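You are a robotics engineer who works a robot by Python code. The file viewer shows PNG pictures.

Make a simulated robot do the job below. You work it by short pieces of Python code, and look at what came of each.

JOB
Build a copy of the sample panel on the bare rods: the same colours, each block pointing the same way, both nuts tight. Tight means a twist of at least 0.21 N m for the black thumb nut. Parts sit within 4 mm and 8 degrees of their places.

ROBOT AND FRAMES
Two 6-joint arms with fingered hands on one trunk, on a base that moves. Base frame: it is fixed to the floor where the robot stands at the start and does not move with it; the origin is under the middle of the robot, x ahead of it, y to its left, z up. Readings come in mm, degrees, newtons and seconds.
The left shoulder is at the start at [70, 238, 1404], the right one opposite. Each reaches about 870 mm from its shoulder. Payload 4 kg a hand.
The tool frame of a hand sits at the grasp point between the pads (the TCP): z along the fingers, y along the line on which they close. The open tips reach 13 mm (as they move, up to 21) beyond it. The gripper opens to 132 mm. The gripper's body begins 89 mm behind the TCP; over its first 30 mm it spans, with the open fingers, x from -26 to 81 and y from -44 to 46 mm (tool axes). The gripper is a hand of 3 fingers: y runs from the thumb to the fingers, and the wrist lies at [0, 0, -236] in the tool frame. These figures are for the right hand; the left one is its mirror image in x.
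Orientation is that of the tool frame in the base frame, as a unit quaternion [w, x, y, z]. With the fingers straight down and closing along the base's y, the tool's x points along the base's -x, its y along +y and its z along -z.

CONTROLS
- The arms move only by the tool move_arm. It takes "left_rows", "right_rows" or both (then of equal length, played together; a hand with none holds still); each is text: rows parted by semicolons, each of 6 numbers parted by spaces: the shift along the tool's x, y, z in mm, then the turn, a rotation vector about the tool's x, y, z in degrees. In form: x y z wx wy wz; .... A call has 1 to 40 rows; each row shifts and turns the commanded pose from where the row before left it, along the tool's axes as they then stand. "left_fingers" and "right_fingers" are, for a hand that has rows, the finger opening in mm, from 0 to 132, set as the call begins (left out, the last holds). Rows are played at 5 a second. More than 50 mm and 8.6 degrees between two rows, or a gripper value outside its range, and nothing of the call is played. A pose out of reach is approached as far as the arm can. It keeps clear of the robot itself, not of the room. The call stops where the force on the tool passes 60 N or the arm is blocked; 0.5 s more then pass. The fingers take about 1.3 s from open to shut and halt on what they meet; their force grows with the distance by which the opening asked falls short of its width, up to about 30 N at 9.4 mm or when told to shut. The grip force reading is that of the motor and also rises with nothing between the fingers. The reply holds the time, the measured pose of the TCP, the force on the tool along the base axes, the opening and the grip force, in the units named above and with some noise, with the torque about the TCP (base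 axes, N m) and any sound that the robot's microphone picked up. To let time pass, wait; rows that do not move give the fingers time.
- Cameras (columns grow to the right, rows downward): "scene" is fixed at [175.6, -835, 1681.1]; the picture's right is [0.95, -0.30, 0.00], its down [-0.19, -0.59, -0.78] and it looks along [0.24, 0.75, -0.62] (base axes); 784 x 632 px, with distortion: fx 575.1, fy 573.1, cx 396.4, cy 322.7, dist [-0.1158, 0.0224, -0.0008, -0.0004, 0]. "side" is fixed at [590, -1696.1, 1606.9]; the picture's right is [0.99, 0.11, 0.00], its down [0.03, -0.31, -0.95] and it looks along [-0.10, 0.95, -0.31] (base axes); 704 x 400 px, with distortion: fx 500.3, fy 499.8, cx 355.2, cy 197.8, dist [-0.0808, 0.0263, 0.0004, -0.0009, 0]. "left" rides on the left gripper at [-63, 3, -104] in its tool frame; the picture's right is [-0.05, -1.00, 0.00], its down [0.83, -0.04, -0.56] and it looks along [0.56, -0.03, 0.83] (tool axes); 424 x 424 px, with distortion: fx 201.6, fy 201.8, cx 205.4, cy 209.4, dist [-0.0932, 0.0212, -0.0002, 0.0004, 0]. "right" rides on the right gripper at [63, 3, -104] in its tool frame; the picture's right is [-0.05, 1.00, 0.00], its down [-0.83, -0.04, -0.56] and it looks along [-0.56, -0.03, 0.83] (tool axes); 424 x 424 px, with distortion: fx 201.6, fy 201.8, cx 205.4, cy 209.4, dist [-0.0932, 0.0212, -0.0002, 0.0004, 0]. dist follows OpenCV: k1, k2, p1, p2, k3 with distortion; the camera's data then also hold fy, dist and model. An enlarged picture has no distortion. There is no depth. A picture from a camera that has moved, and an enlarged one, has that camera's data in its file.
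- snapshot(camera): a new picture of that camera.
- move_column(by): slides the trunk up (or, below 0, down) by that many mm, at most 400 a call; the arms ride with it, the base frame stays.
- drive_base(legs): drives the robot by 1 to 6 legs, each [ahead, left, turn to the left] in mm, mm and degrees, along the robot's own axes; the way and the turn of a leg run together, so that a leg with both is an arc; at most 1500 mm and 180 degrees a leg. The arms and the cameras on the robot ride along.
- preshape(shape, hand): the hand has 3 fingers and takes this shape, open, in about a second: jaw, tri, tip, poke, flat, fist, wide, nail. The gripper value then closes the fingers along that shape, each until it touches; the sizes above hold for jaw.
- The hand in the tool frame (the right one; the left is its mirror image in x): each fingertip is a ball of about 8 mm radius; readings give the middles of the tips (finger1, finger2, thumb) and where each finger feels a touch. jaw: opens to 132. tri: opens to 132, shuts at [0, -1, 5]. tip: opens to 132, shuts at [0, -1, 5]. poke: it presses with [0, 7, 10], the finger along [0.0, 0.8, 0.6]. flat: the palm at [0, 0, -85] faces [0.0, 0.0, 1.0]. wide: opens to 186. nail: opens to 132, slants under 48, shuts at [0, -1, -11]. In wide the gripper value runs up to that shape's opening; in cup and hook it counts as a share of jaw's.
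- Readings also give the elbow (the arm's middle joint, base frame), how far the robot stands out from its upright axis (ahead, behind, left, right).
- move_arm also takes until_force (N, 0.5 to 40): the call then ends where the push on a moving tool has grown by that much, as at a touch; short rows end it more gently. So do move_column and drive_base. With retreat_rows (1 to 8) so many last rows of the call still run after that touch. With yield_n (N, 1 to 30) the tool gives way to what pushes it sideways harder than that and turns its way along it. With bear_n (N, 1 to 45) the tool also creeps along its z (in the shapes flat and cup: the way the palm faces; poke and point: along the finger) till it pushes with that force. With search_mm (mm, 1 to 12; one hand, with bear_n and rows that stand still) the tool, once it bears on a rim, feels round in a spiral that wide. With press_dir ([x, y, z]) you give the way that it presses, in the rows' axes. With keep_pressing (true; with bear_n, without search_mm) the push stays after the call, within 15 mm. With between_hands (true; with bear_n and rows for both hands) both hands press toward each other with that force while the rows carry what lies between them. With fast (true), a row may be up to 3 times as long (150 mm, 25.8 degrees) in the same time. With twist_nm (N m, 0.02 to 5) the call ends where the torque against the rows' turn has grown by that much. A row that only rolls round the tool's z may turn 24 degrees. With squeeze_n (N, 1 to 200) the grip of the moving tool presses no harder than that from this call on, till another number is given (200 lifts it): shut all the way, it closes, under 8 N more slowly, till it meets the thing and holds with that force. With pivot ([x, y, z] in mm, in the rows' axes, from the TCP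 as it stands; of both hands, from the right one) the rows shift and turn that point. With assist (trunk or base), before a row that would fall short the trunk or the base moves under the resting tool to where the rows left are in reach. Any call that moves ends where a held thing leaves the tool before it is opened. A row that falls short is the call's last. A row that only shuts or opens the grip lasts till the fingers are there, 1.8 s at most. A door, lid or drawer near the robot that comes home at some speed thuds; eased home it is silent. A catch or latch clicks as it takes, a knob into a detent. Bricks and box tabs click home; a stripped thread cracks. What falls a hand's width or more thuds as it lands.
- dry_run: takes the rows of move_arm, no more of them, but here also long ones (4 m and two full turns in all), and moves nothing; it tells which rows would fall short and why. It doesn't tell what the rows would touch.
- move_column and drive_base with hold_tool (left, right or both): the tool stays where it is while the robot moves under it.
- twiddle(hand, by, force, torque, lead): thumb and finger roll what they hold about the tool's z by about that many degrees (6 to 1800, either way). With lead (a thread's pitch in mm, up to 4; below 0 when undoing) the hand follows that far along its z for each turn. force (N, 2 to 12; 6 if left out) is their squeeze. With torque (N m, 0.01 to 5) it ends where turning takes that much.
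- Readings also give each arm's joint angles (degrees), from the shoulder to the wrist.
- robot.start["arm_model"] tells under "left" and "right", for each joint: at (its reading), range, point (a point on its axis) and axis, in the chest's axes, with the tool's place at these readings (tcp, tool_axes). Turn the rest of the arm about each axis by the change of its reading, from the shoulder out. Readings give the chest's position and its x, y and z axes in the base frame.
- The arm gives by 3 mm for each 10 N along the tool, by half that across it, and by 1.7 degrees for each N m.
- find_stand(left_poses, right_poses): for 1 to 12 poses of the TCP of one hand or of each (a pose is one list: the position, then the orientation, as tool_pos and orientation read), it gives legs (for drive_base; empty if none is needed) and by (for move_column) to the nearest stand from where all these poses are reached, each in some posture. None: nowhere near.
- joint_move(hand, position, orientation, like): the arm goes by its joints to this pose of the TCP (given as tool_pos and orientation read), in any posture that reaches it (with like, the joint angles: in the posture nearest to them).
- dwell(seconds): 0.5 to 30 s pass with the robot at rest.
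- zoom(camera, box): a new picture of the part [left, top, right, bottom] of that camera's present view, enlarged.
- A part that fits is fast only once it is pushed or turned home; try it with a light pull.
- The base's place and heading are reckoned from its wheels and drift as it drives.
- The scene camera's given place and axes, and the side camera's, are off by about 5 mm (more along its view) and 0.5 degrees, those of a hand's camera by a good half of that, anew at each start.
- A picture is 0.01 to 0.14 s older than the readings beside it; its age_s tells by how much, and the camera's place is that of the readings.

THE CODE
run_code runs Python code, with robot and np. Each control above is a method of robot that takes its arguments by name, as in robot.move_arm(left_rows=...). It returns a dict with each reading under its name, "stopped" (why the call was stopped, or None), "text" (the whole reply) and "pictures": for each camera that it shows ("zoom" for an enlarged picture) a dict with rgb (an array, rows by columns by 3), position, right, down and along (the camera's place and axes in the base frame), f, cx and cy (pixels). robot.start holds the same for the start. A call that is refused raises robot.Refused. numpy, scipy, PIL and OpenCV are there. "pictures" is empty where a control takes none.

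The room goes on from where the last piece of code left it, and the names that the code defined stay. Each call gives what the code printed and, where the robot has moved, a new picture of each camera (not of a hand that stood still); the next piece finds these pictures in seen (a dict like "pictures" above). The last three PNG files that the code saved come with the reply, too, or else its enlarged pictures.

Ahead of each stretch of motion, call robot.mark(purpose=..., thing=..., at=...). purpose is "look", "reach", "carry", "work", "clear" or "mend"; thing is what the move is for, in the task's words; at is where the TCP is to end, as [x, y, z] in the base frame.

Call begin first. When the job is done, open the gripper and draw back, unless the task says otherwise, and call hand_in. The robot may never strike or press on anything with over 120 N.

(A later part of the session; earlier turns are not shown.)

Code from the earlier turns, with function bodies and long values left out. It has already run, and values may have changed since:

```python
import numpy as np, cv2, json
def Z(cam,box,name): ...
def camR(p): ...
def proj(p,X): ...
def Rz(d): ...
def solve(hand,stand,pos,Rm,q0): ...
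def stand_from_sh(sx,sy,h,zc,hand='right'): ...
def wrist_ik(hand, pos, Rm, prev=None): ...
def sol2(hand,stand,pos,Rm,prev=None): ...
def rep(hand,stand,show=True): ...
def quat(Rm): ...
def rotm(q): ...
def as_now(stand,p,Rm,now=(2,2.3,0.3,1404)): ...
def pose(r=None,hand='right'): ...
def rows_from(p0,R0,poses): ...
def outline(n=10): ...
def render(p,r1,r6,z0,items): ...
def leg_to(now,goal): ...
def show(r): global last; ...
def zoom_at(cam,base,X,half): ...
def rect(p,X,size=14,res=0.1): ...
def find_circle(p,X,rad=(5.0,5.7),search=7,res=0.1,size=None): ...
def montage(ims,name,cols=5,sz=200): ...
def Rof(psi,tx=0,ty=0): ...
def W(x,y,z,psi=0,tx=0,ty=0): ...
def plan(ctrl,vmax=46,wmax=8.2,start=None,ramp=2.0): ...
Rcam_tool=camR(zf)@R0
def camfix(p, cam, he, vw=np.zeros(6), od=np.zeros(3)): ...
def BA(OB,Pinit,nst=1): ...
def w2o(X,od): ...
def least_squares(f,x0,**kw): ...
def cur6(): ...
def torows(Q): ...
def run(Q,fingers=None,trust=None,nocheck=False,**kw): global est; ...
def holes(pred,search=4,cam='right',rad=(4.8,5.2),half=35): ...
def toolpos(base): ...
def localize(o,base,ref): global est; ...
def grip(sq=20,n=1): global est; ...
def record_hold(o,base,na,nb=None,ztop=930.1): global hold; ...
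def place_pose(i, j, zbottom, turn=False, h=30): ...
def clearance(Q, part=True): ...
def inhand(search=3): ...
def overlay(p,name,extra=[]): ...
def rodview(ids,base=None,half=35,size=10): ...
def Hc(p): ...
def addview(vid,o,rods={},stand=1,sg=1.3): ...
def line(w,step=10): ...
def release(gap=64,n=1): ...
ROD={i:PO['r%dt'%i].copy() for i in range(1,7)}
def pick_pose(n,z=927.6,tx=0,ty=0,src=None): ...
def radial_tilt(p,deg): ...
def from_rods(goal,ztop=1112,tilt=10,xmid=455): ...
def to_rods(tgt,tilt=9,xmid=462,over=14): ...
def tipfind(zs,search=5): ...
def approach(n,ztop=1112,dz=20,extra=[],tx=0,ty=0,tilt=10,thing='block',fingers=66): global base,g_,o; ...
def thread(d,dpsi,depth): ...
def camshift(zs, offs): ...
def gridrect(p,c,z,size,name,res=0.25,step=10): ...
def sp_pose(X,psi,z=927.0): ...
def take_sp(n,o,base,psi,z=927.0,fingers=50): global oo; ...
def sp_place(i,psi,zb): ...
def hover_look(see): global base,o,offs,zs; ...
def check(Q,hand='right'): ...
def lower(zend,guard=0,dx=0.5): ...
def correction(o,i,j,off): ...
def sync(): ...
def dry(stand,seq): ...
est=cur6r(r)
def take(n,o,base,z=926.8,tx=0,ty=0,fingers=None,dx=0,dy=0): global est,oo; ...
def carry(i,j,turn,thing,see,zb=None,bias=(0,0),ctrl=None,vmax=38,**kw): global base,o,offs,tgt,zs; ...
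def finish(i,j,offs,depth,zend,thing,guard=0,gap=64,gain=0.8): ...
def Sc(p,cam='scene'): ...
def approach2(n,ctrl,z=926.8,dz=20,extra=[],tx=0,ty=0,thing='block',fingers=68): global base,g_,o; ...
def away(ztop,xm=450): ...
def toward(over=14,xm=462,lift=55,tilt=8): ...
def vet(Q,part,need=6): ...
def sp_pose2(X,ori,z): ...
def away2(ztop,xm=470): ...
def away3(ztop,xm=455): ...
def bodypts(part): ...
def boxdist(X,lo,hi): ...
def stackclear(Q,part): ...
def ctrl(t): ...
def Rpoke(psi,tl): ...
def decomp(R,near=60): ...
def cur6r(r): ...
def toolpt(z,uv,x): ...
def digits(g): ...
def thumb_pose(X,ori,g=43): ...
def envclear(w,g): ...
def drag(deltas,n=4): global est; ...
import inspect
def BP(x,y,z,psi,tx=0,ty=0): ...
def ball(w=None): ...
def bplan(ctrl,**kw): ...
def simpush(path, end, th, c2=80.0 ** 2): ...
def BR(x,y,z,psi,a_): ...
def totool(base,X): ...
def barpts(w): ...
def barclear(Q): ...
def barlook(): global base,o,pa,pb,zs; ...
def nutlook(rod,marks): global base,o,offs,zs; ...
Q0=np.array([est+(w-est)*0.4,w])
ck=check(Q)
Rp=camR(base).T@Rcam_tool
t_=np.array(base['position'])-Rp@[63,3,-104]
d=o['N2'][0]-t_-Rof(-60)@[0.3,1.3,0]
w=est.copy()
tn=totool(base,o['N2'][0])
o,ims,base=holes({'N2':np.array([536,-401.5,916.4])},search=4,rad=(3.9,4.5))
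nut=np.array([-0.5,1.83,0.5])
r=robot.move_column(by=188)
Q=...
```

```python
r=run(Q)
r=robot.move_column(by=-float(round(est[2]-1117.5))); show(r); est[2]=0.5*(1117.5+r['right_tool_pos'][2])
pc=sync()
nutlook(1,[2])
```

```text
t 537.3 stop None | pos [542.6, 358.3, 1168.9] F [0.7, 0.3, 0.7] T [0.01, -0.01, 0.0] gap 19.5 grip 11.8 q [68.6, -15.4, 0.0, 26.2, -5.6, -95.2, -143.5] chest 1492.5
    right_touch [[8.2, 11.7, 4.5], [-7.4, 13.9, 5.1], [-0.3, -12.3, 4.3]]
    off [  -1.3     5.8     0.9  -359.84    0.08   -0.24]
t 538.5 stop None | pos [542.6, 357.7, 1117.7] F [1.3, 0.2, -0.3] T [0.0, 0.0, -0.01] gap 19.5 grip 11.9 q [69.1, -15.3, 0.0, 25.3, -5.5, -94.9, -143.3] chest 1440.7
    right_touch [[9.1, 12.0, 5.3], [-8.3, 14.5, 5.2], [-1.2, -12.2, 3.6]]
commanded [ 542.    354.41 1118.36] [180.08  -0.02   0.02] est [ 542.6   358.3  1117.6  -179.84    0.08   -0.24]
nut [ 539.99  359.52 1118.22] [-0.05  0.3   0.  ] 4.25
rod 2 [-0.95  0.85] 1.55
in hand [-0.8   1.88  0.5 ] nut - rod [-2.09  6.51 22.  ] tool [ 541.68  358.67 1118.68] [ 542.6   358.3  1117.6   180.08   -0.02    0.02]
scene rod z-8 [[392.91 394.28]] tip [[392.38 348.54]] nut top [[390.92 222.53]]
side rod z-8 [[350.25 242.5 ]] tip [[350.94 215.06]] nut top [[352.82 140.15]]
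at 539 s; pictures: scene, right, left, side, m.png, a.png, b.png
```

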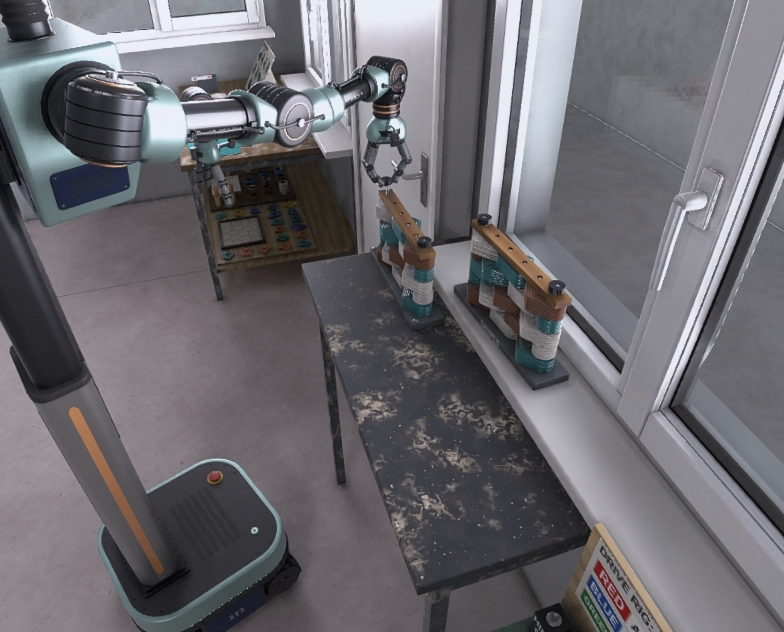

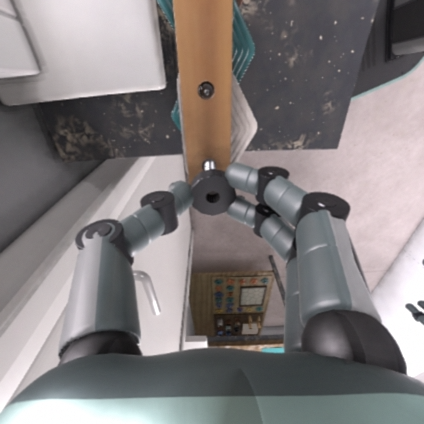

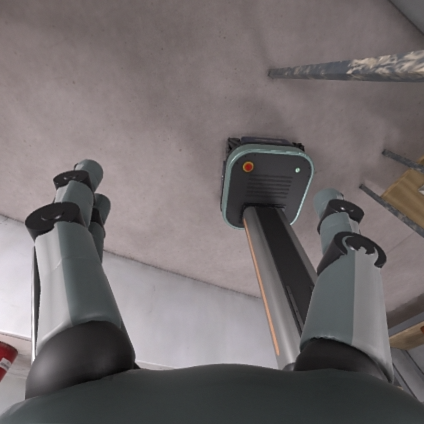

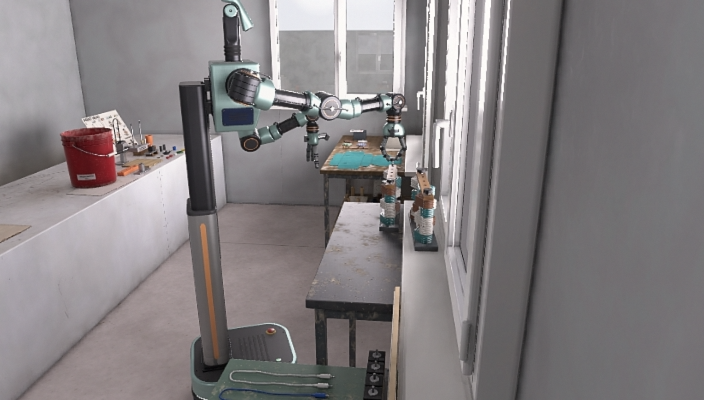

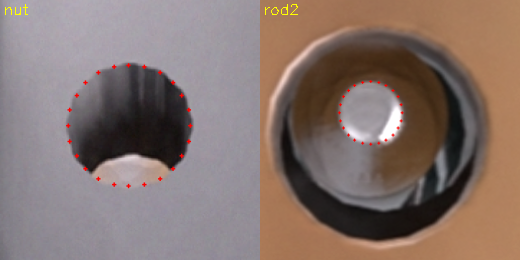

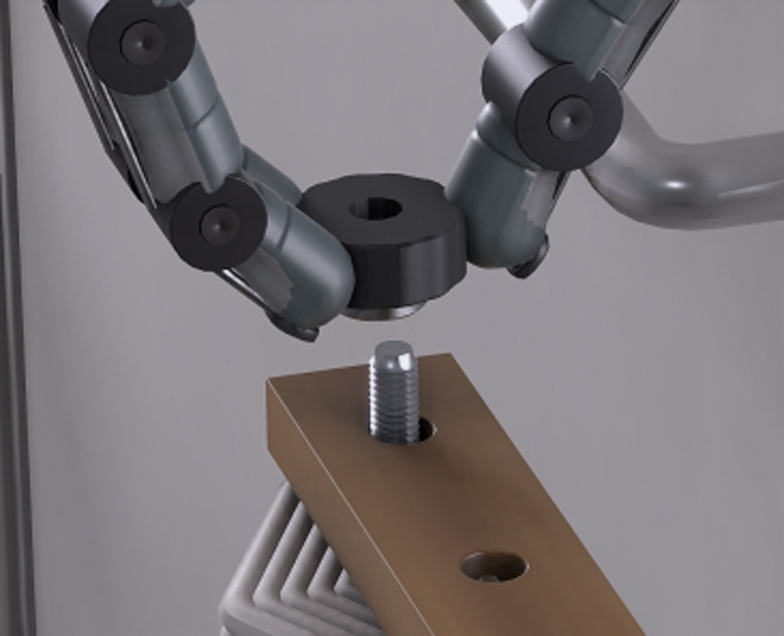

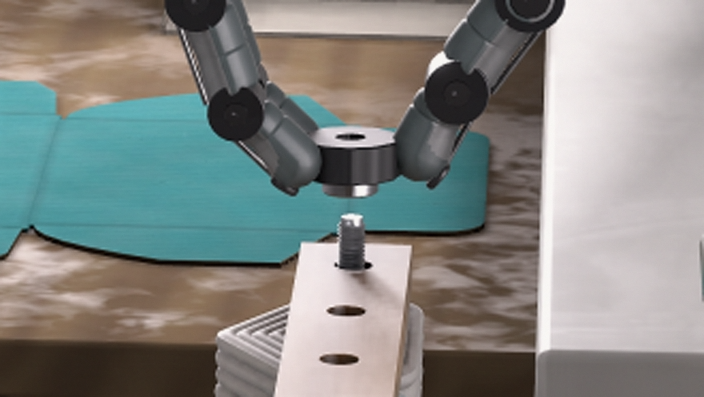

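```python
w=est.copy(); w[:3]+=[0.9,-3.8,-2.2]
r=run(np.array([est+(w-est)*0.6,w]),trust=0.5)
nutlook(1,[2])
```

```text
t 539.5 stop None | pos [543.3, 354.4, 1116.9] F [0.2, -0.7, -0.2] T [0.03, 0.01, -0.03] gap 19.5 grip 11.7 q [68.6, -15.0, 0.0, 25.8, -5.5, -94.9, -143.7] chest 1440.7
    right_touch [[9.3, 11.4, 5.0], [-8.1, 14.0, 4.4], [-1.1, -11.8, 3.3]]
    off [-0.2  -0.1   1.5  -0.16 -0.06  0.06]
nut [ 541.52  355.66 1116.44] [0.  0.3 0. ] 4.25
rod 2 [-0.85  0.45] 1.6
in hand [-0.8   1.83  0.5 ] nut - rod [-0.55  2.65 20.22] tool [ 543.21  354.71 1116.84] [ 543.4   354.45 1116.15  180.     -0.05    0.05]
scene rod z-8 [[392.91 394.28]] tip [[392.38 348.54]] nut top [[391.01 231.02]]
side rod z-8 [[350.25 242.5 ]] tip [[350.94 215.06]] nut top [[352.7  145.16]]
at 540 s; pictures: scene, right, side, m.png, a.png, b.png
```

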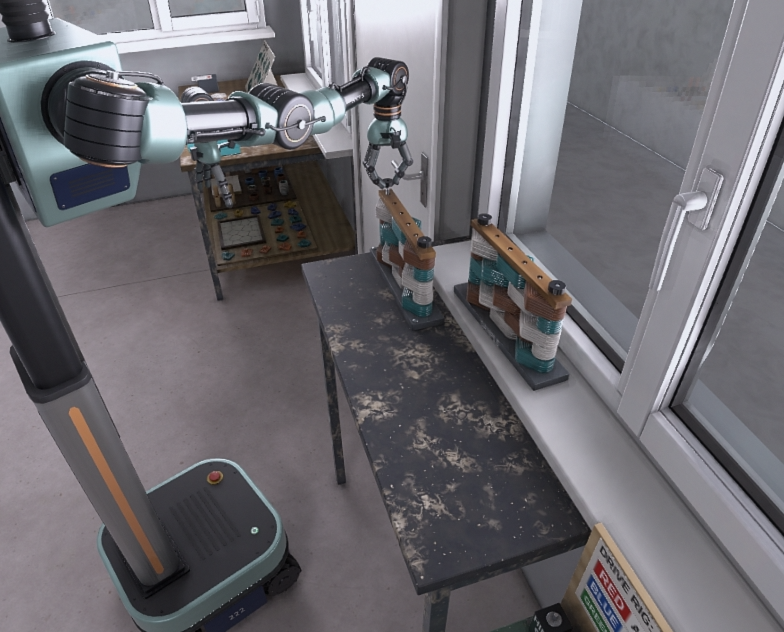

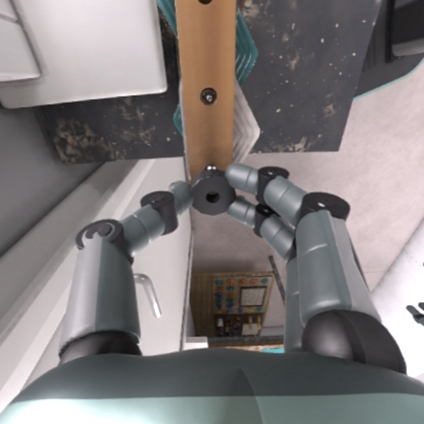

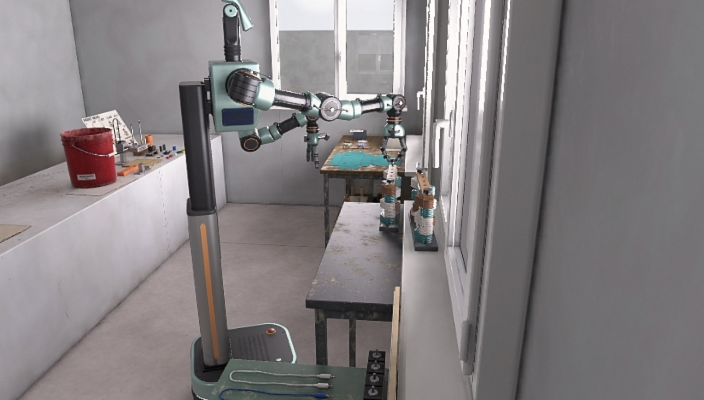

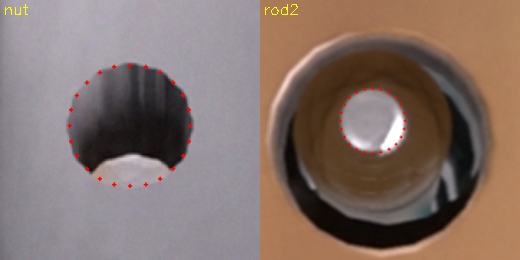

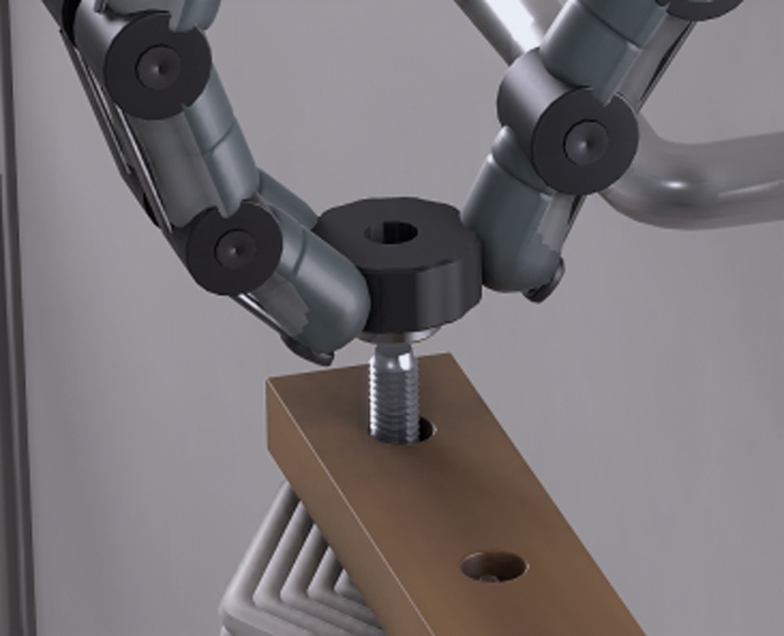

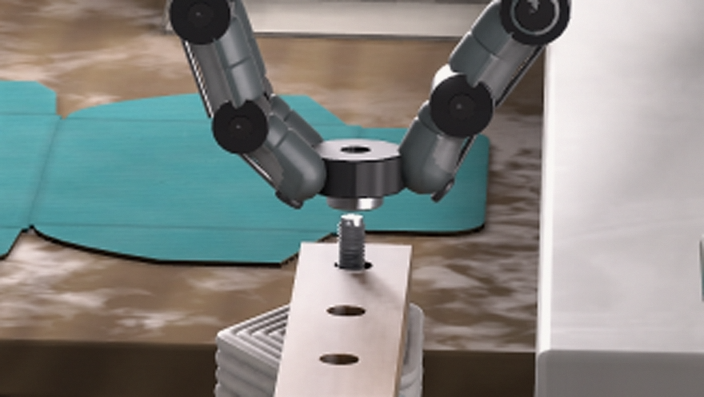

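```python
w=est.copy(); w[:3]+=[-0.4,-2.0,-0.6]
e=w.copy(); e[2]=1099.5
r=run(np.array([w,w+[0,0,-0.8,0,0,0]]+[w+(e-w)*t for t in (0.17,0.33,0.5,0.65,0.76,0.85,0.93,1)]),until_force=2.5,trust=0.5)
nutlook(1,[2])
```

```text
t 542.0 stop stopped in row 10 (right hand): the force on the tool changed by as much as was asked; the commanded pose now lies on the row's line, as far along as the tool got | pos [543.0, 352.0, 1102.0] F [0.7, 1.0, 0.4] T [0.03, 0.01, -0.01] gap 19.6 grip 12.0 q [67.5, -14.8, 0.0, 25.5, -5.7, -93.6, -143.8] chest 1440.7
    right_touch [[10.0, 11.6, 5.0], [-8.0, 14.5, 5.0], [-1.7, -12.0, 4.1]]
    off [ 0.   -0.45  2.5  -0.08 -0.03  0.19]
nut [ 542.14  354.78 1102.49] [0.2  0.45 0.  ] 4.3
rod 2 [0.05 1.65] 1.55
in hand [-0.95  1.63  0.5 ] nut - rod [0.06 1.76 6.27] tool [ 543.35  353.55 1102.8 ] [ 543.    352.   1102.    179.92   -0.08    0.24]
scene rod z-8 [[392.91 394.28]] tip [[392.38 348.54]] nut top [[391.97 313.23]]
side rod z-8 [[350.25 242.5 ]] tip [[350.94 215.06]] nut top [[351.47 193.96]]
at 542 s; pictures: scene, right, side, m.png, a.png, b.png
```

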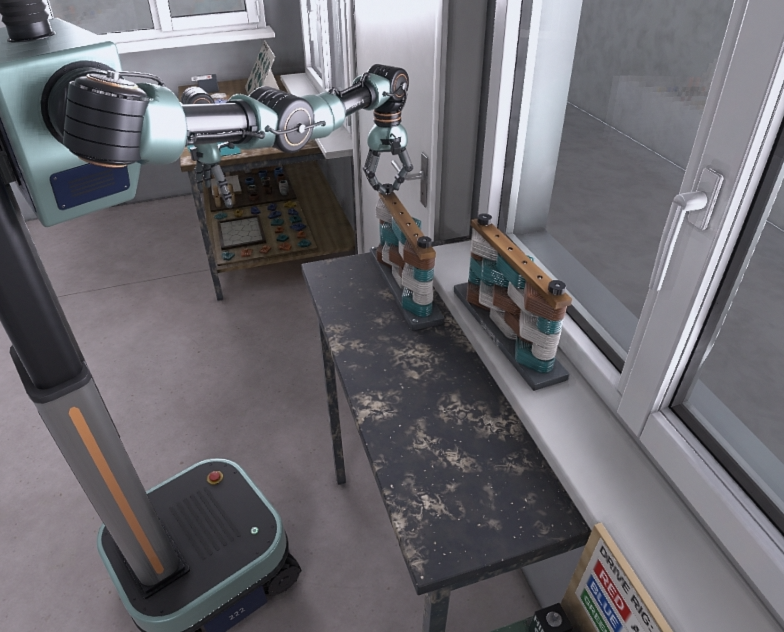

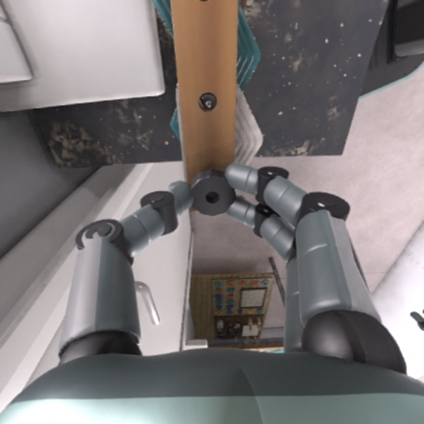

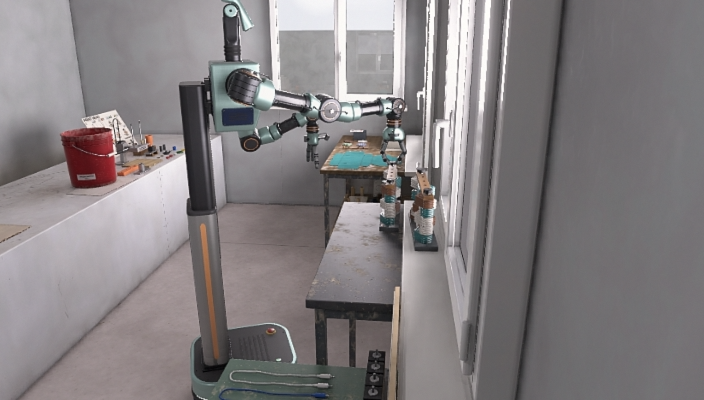

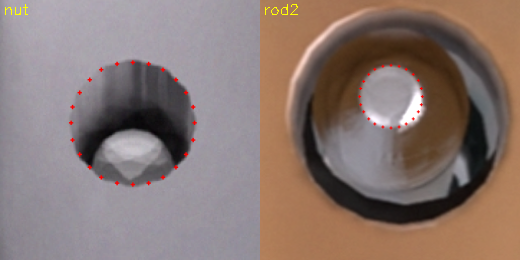

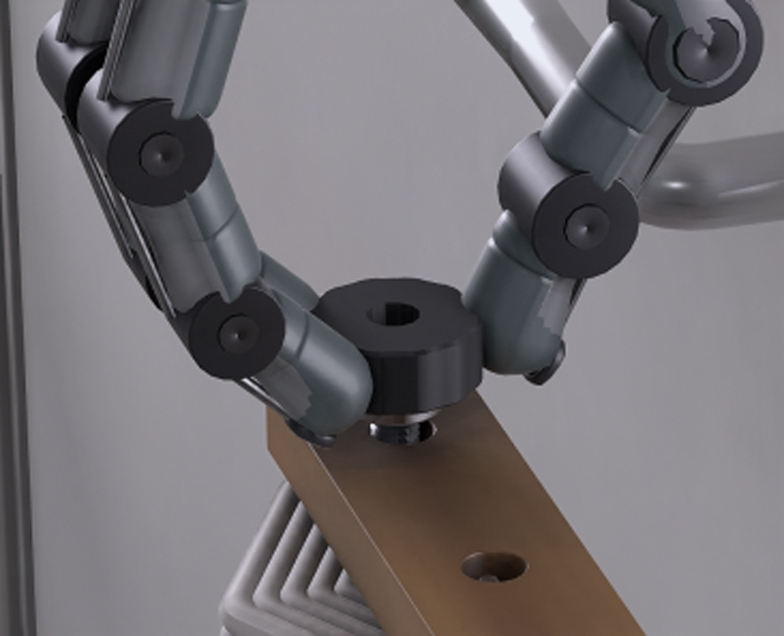

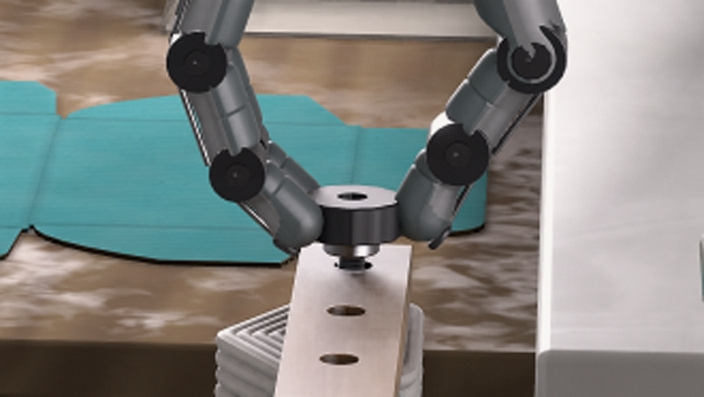

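```python
PV=[-0.5,1.5,0]
def roll(total,lead=0,dz=0,**kw):
    n=int(np.ceil(abs(total)/23.5+0.9)); v=np.ones(n); v[0]=v[-1]=0.55; v=v/v.sum()
    rows='; '.join('0 0 %.3f 0 0 %.2f'%((lead*total/360+dz)*f,total*f) for f in v)
    d=robot.dry_run(right_rows=rows)['text']; assert d.startswith('every row'),d
    r=robot.move_arm(right_rows=rows,pivot=PV,**kw); show(r); est[:]=cur6r(r)
    ex=[l for l in r['text'].split('\n') if not l.startswith(('left','chest','robot','stands','trunk','right','time'))]
    if ex: print(ex)
    return r
def nutside():
    b=Z('side',[381,155,405,179],'/tmp/b.png'); a=Z('scene',[367,170,407,210],'/tmp/a.png'); return Sc(a),Sc(b,'side')
robot.mark(purpose='work',thing='black thumb nut',at=[543,352,1098])
r=roll(302,lead=1.25,twist_nm=0.15)
pa,pb=nutside(); print([(z,proj(pa,[*ROD[1][:2],z]).round(1)) for z in (1102.2,1101.2,1097.3)])
```

```text
t 545.2 stop None | pos [542.4, 354.0, 1101.7] F [0.5, -0.3, 1.4] T [0.01, -0.02, 0.02] gap 19.6 grip 12.3 q [69.1, -14.9, 0.0, 22.1, -5.4, -92.1, 158.5] chest 1440.8
    right_touch [[8.4, 12.0, 5.3], [-7.7, 13.5, 4.5], [-0.4, -12.0, 4.2]]
[(1102.2, array([[397.8, 260.1]])), (1101.2, array([[397.8, 265.9]])), (1097.3, array([[398.1, 288.3]]))]
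at 545 s; pictures: scene, right, side, b.png, a.png
```

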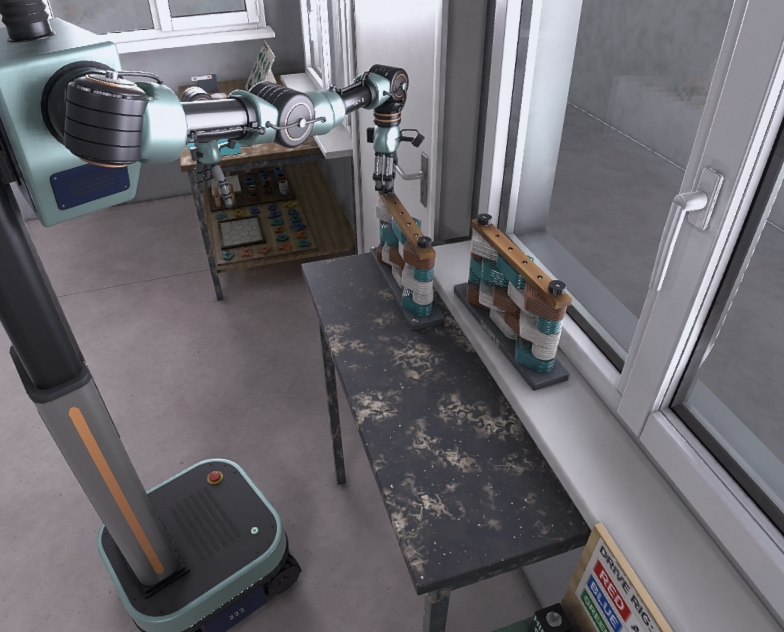

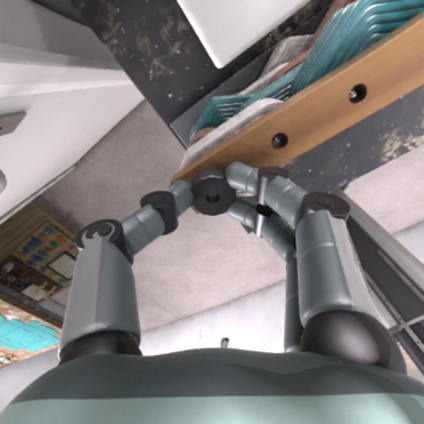

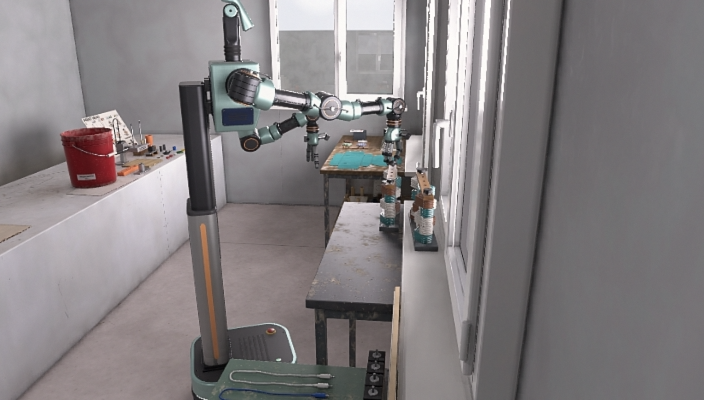

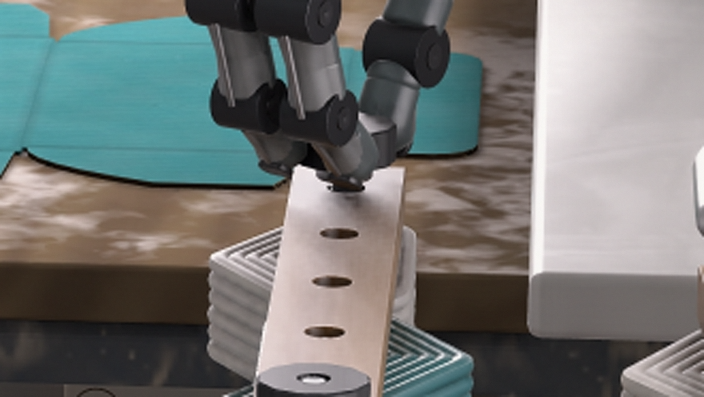

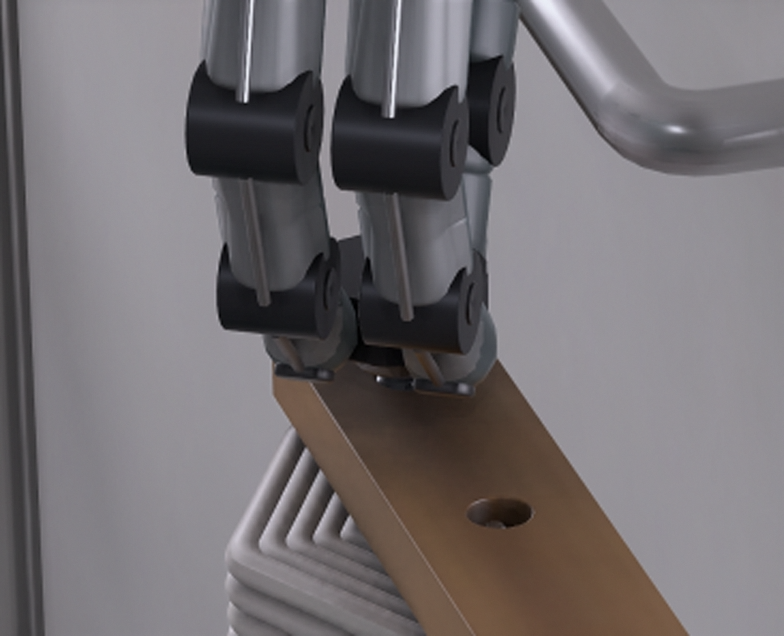

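```python
def roll(total,lead=0,dz=0,fingers=None,**kw):
    n=int(np.ceil(abs(total)/23.5+0.9)); v=np.ones(n); v[0]=v[-1]=0.55; v=v/v.sum()
    rows='; '.join('0 0 %.3f 0 0 %.2f'%((lead*total/360+dz)*f,total*f) for f in v)
    if fingers is not None: rows='0 0 0 0 0 0; '+rows; kw['right_fingers']=fingers
    d=robot.dry_run(right_rows=rows)['text']; assert d.startswith('every row'),d
    r=robot.move_arm(right_rows=rows,pivot=PV,**kw); show(r); est[:]=cur6r(r)
    ex=[l for l in r['text'].split('\n') if not l.startswith(('left','chest','robot','stands','trunk','right','time'))]
    if ex: print(ex)
    return r
r=roll(-318,fingers=34)
pa,pb=nutside()
o,ims,base=holes({'nut':np.array([*ROD[1][:2],1101.2])},search=3,rad=(3.9,4.5)); print(totool(base,o['nut'][0]))
c=Z('right',[160,140,265,245],'/tmp/c.png')
```

```text
t 550.1 stop None | pos [542.9, 352.8, 1101.2] F [-0.8, -0.3, -0.2] T [0.03, -0.01, -0.01] gap 32.9 grip 0.0 q [67.5, -14.9, 0.0, 25.1, -5.9, -93.2, -159.7] chest 1440.7
nut [ 540.63  354.06 1101.2 ] [-1.45  1.05  0.  ] 4.3
[-0.94  1.25  0.35]
at 550 s; pictures: scene, right, side, b.png, a.png, c.png
```

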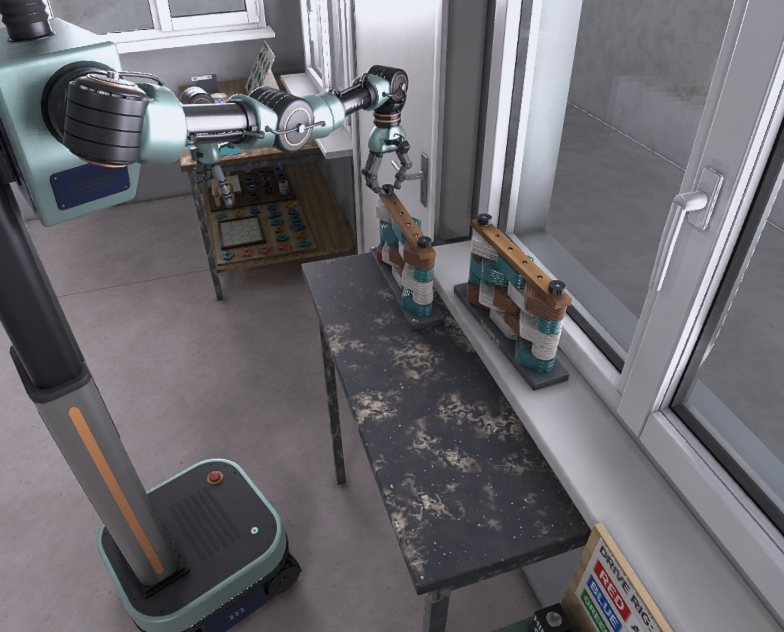

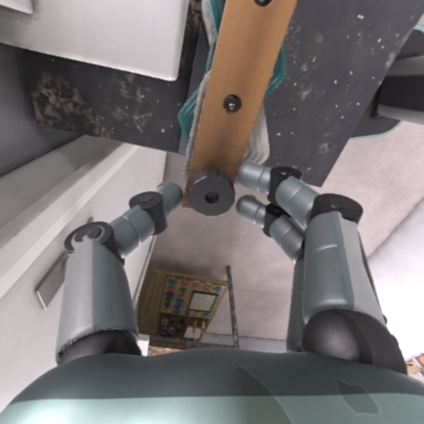

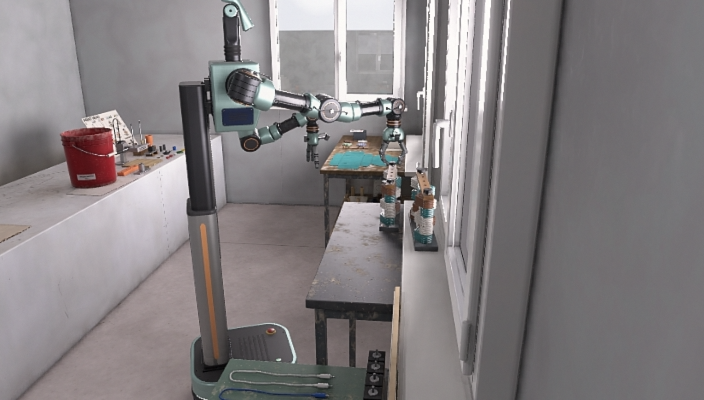

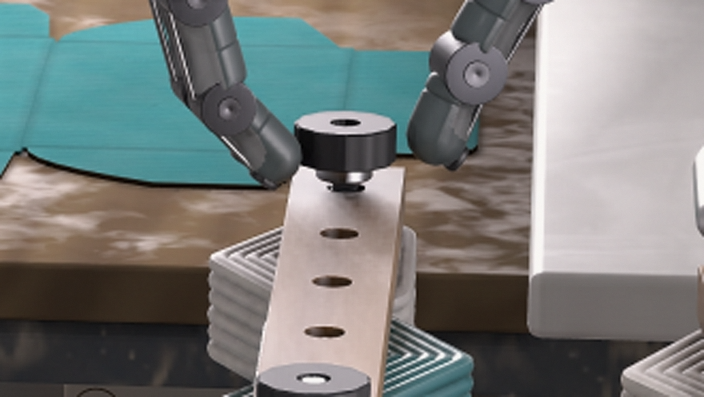

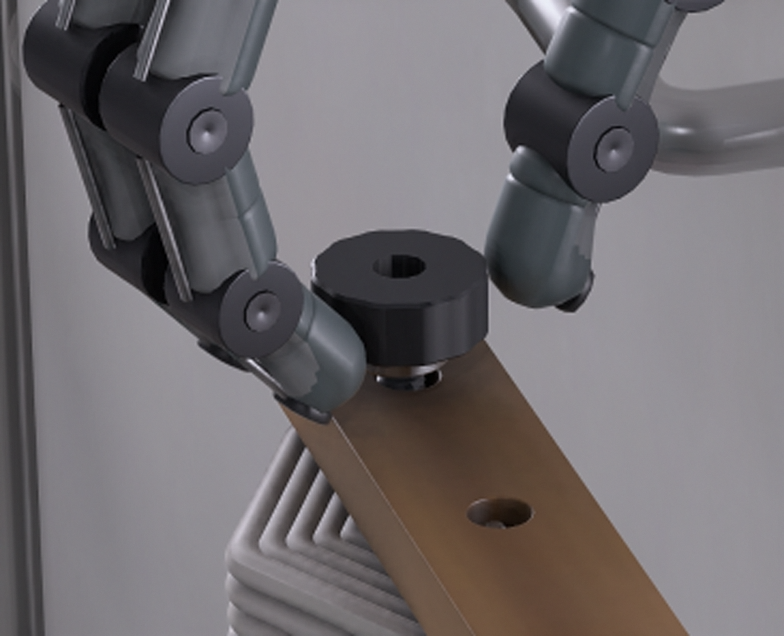

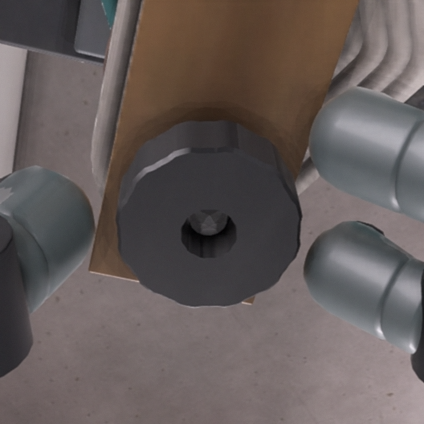

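```python
for k in range(3):
    r=roll(318,lead=0.9,fingers=0,squeeze_n=12,twist_nm=0.15)
    if r['stopped']: break
    r=roll(-318,fingers=34)
    if r['stopped']: break
pa,pb=nutside(); print([(z,proj(pa,[*ROD[1][:2],z]).round(1)) for z in (1099,1098,1097.3)])
o,ims,base=holes({'nut':np.array([*ROD[1][:2],1097.9])},search=3,rad=(3.9,4.5)); print(totool(base,o['nut'][0]))
c=Z('right',[160,140,265,245],'/tmp/c.png')
```

```text
t 554.6 stop None | pos [543.1, 353.8, 1101.0] F [-0.5, 3.2, 0.2] T [-0.01, 0.0, 0.03] gap 19.4 grip 12.4 q [67.7, -14.8, 0.0, 24.7, -5.5, -93.0, 158.4] chest 1441.3
    right_touch [[7.8, 12.6, 4.7], [-8.2, 13.2, 5.7], [0.1, -12.3, 3.6]]
t 559.2 stop None | pos [542.3, 352.0, 1100.0] F [0.8, -0.5, -0.4] T [0.03, 0.0, -0.01] gap 32.9 grip 0.0 q [67.1, -14.8, 0.0, 25.7, -5.7, -93.3, -160.0] chest 1441.6
t 563.4 stop None | pos [543.1, 354.3, 1099.1] F [1.4, 0.4, -1.0] T [0.01, -0.01, 0.01] gap 19.0 grip 10.4 q [68.8, -14.9, 0.0, 22.5, -5.5, -91.9, 158.6] chest 1440.6
    right_touch [[7.9, 13.6, 5.1], [-8.7, 12.7, 5.2], [1.7, -12.0, 4.1]]
t 568.2 stop None | pos [542.8, 351.8, 1098.6] F [0.2, -0.2, -0.7] T [0.01, 0.01, 0.04] gap 32.4 grip 0.0 q [67.3, -14.7, 0.0, 25.2, -5.6, -93.0, -160.1] chest 1441.4
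t 572.4 stop None | pos [543.2, 352.6, 1097.9] F [2.4, 0.8, 1.7] T [-0.03, 0.01, 0.02] gap 19.1 grip 11.5 q [68.9, -14.8, 0.0, 21.9, -5.3, -91.4, 158.4] chest 1441.5
    right_touch [[6.3, 13.8, 4.4], [-10.4, 12.4, 5.6], [-0.7, -13.1, 3.8]]
t 577.1 stop None | pos [543.8, 352.1, 1098.4] F [0.6, 0.2, 0.6] T [0.02, -0.03, 0.02] gap 35.2 grip 0.0 q [69.1, -14.7, 0.0, 21.7, -5.5, -91.4, -159.6] chest 1441.4
[(1099, array([[398. , 278.5]])), (1098, array([[398.1, 284.3]])), (1097.3, array([[398.1, 288.3]]))]
nut [ 540.63  354.21 1097.9 ] [-1.45  1.2   0.  ] 3.7
[-0.71  1.88 -0.19]
at 577 s; pictures: scene, side, b.png, a.png, c.png
```

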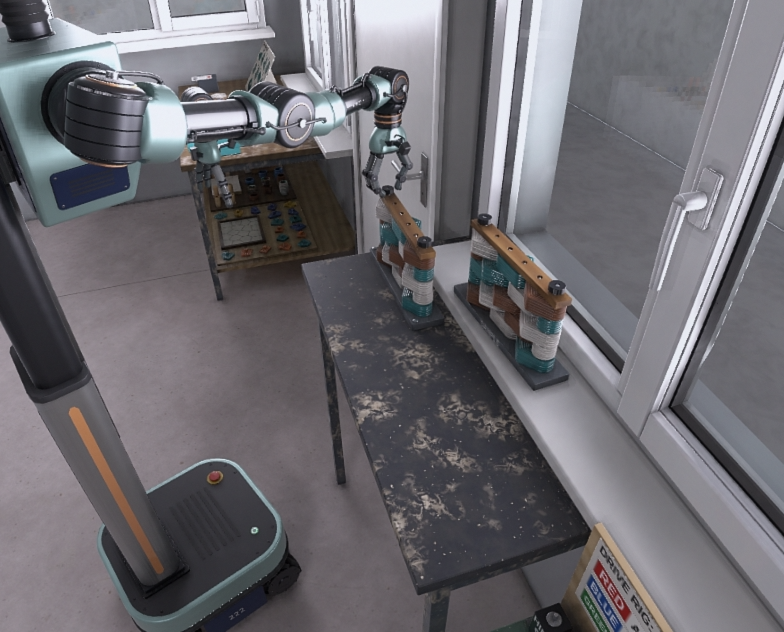

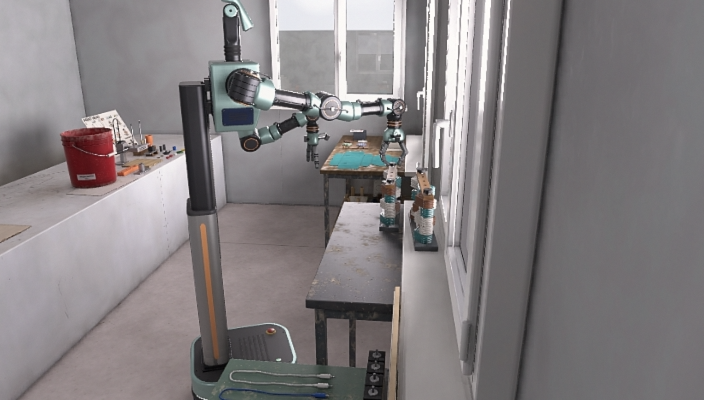

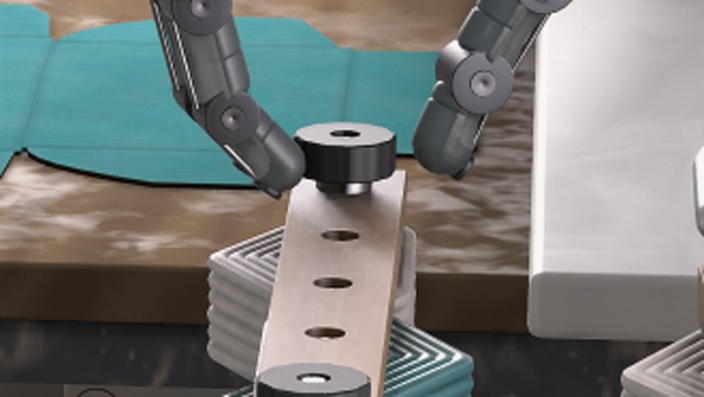

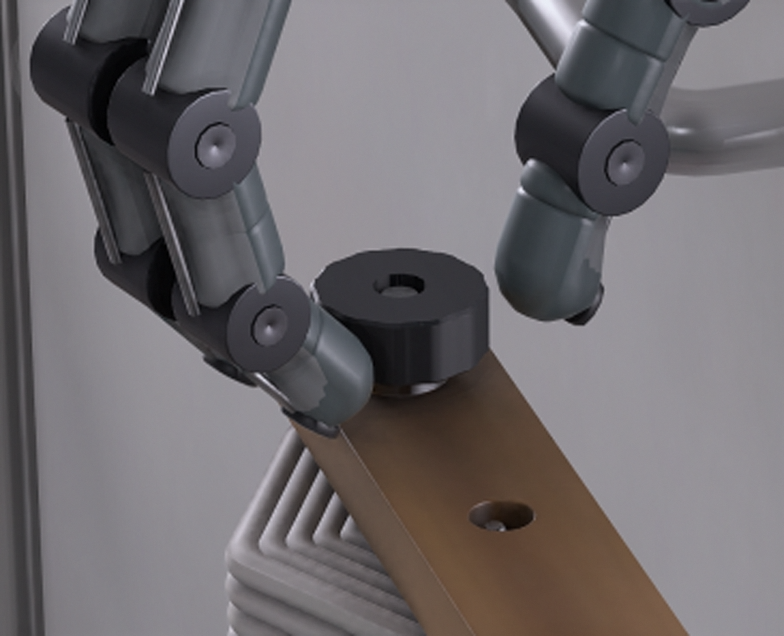

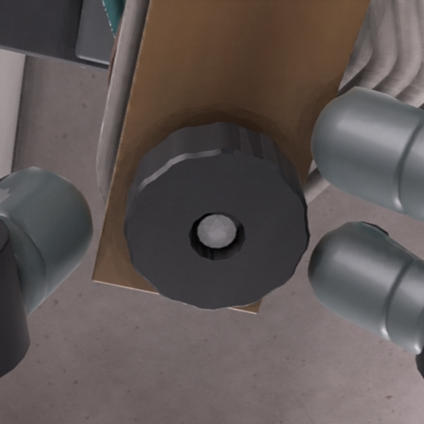

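```python
rows='0 0 0 0 0 0; '+'; '.join(['0 0 0.008 0 0 10']*30)
r=robot.move_arm(right_rows=rows,right_fingers=0,squeeze_n=25,twist_nm=0.24,pivot=PV); show(r); est[:]=cur6r(r)
print([l for l in r['text'].split('\n') if not l.startswith(('left','chest','robot','stands','trunk','right','time'))])
pa,pb=nutside()
c=Z('right',[160,140,265,245],'/tmp/c.png')
```

```text
t 582.6 stop stopped in row 22 (right hand): the torque grew by the amount asked; the commanded pose is now the measured one | pos [539.0, 353.9, 1096.8] F [0.5, 4.0, 0.6] T [0.0, -0.03, 0.22] gap 20.0 grip 25.2 q [65.8, -15.2, 0.0, 27.7, -6.2, -94.1, 42.5] chest 1441.4
    right_touch [[9.1, 12.2, 5.0], [-8.2, 14.2, 5.0], [-0.5, -12.6, 3.3]]
['stopped in row 22 (right hand): the torque grew by the amount asked; the commanded pose is now the measured one']
at 583 s; pictures: scene, right, side, b.png, a.png, c.png
```

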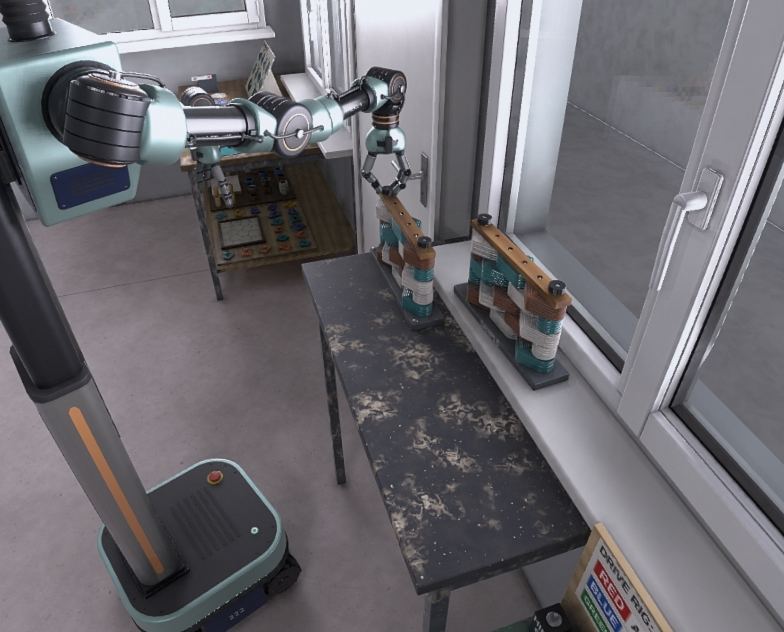

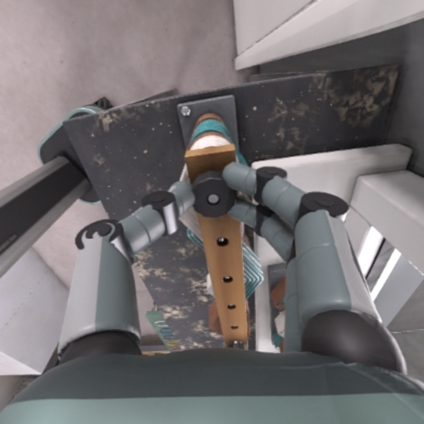

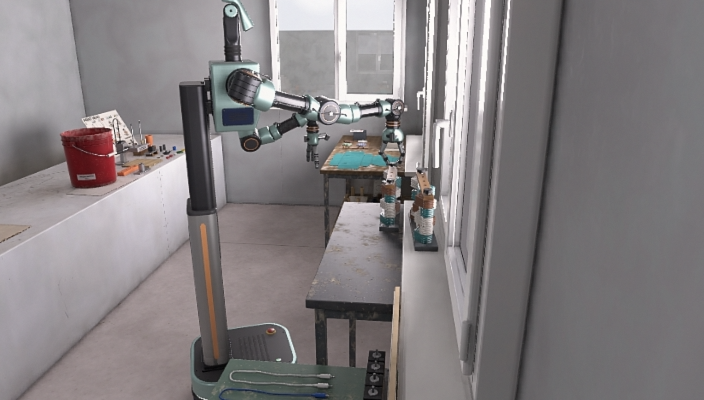

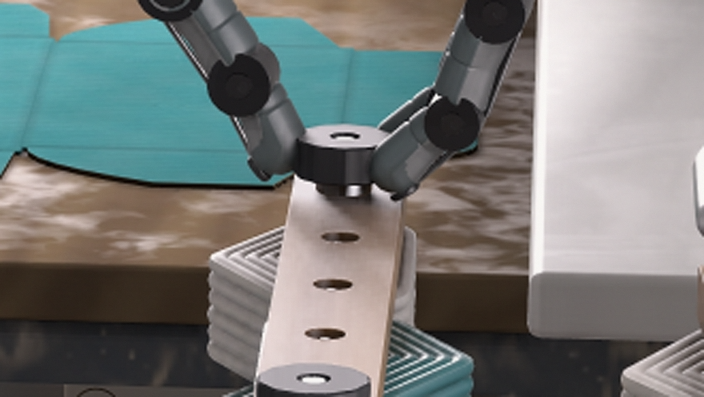

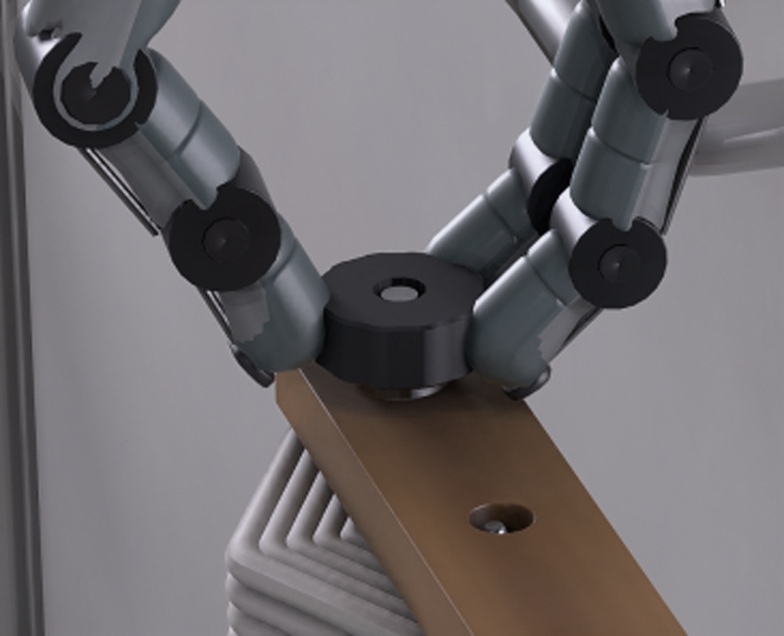

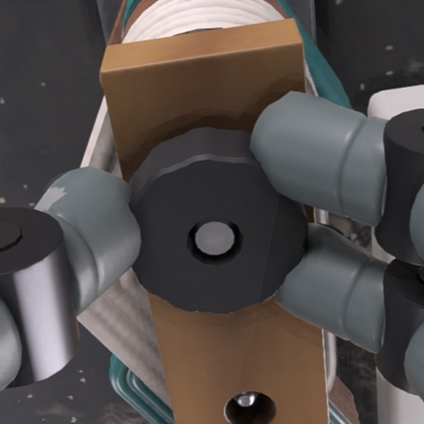

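```python
r=robot.move_arm(right_rows='; '.join(['0 0 0 0 0 2.8']*5),pivot=PV); show(r); est[:]=cur6r(r)
print([l for l in r['text'].split('\n') if not l.startswith(('left','chest','robot','stands','trunk','right','time'))])
c=Z('right',[160,140,265,245],'/tmp/c.png')
```

```text
t 584.1 stop None | pos [540.4, 356.5, 1096.2] F [2.3, 7.6, 0.8] T [0.02, 0.0, 0.12] gap 19.9 grip 25.1 q [66.4, -15.1, 0.0, 26.7, -5.8, -93.4, 56.5] chest 1440.8
    right_touch [[8.3, 9.8, 3.2], [-10.2, 15.0, 4.7], [-2.3, -12.4, 3.7]]
[]
at 584 s; pictures: scene, right, side, c.png
```

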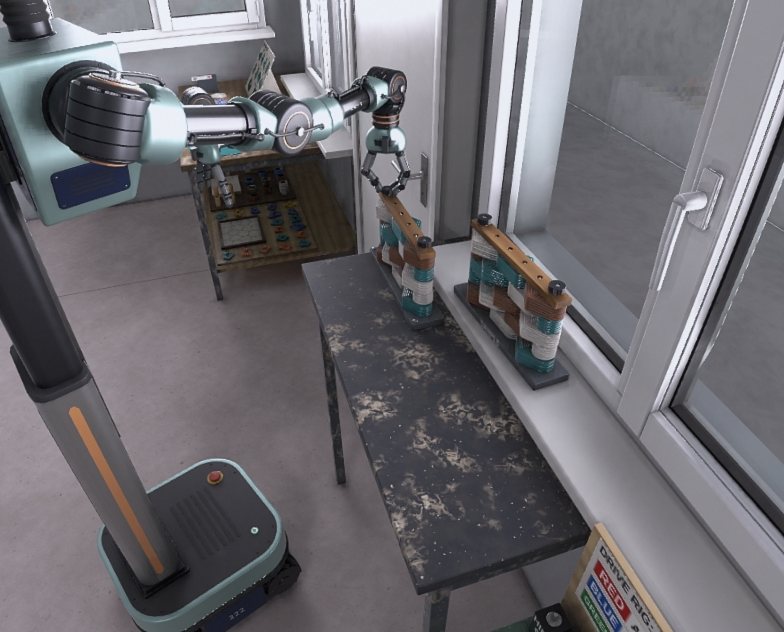

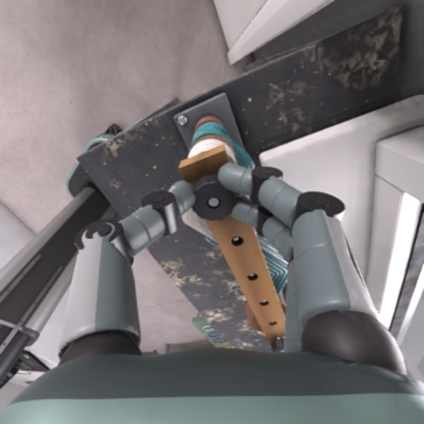

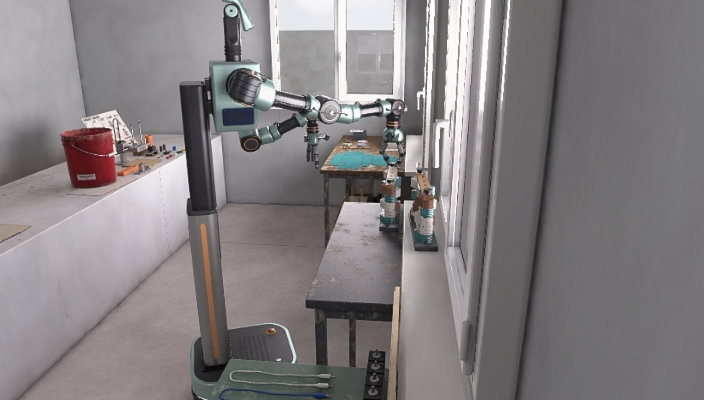

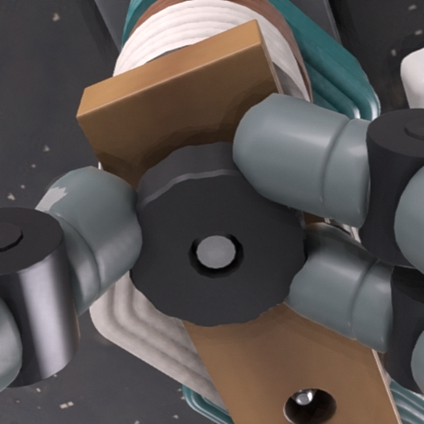

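```python
robot.mark(purpose='mend',thing='black thumb nut',at=[541,353,1098])
r=release(34); est[:]=cur6r(r); pc=sync()
o,ims,base=holes({'nut':np.array([*ROD[1][:2],1097.2])},search=4,rad=(3.9,4.5)); tn=totool(base,o['nut'][0]); print(tn,toolpos(base)); montage(ims,'/tmp/m.png')
pa,pb=nutside()
```

```text
t 586.9 stop None | pos [540.1, 356.3, 1096.7] F [0.0, -0.5, -0.1] T [-0.02, 0.03, -0.01] gap 34.0 grip 0.1 q [68.2, -15.2, 0.0, 23.1, -5.4, -91.9, 56.9] chest 1441.2
[]
commanded [ 539.51  350.25 1097.23] [-20.16   0.08  -0.05] est [ 540.1   356.3  1096.7   339.8     0.09    0.07]
nut [ 539.18  352.66 1097.2 ] [-2.9  -0.35  0.  ] 3.7
[-4.55  2.19  0.58] [ 539.27  357.94 1097.49]
at 587 s; pictures: scene, right, side, m.png, b.png, a.png
```

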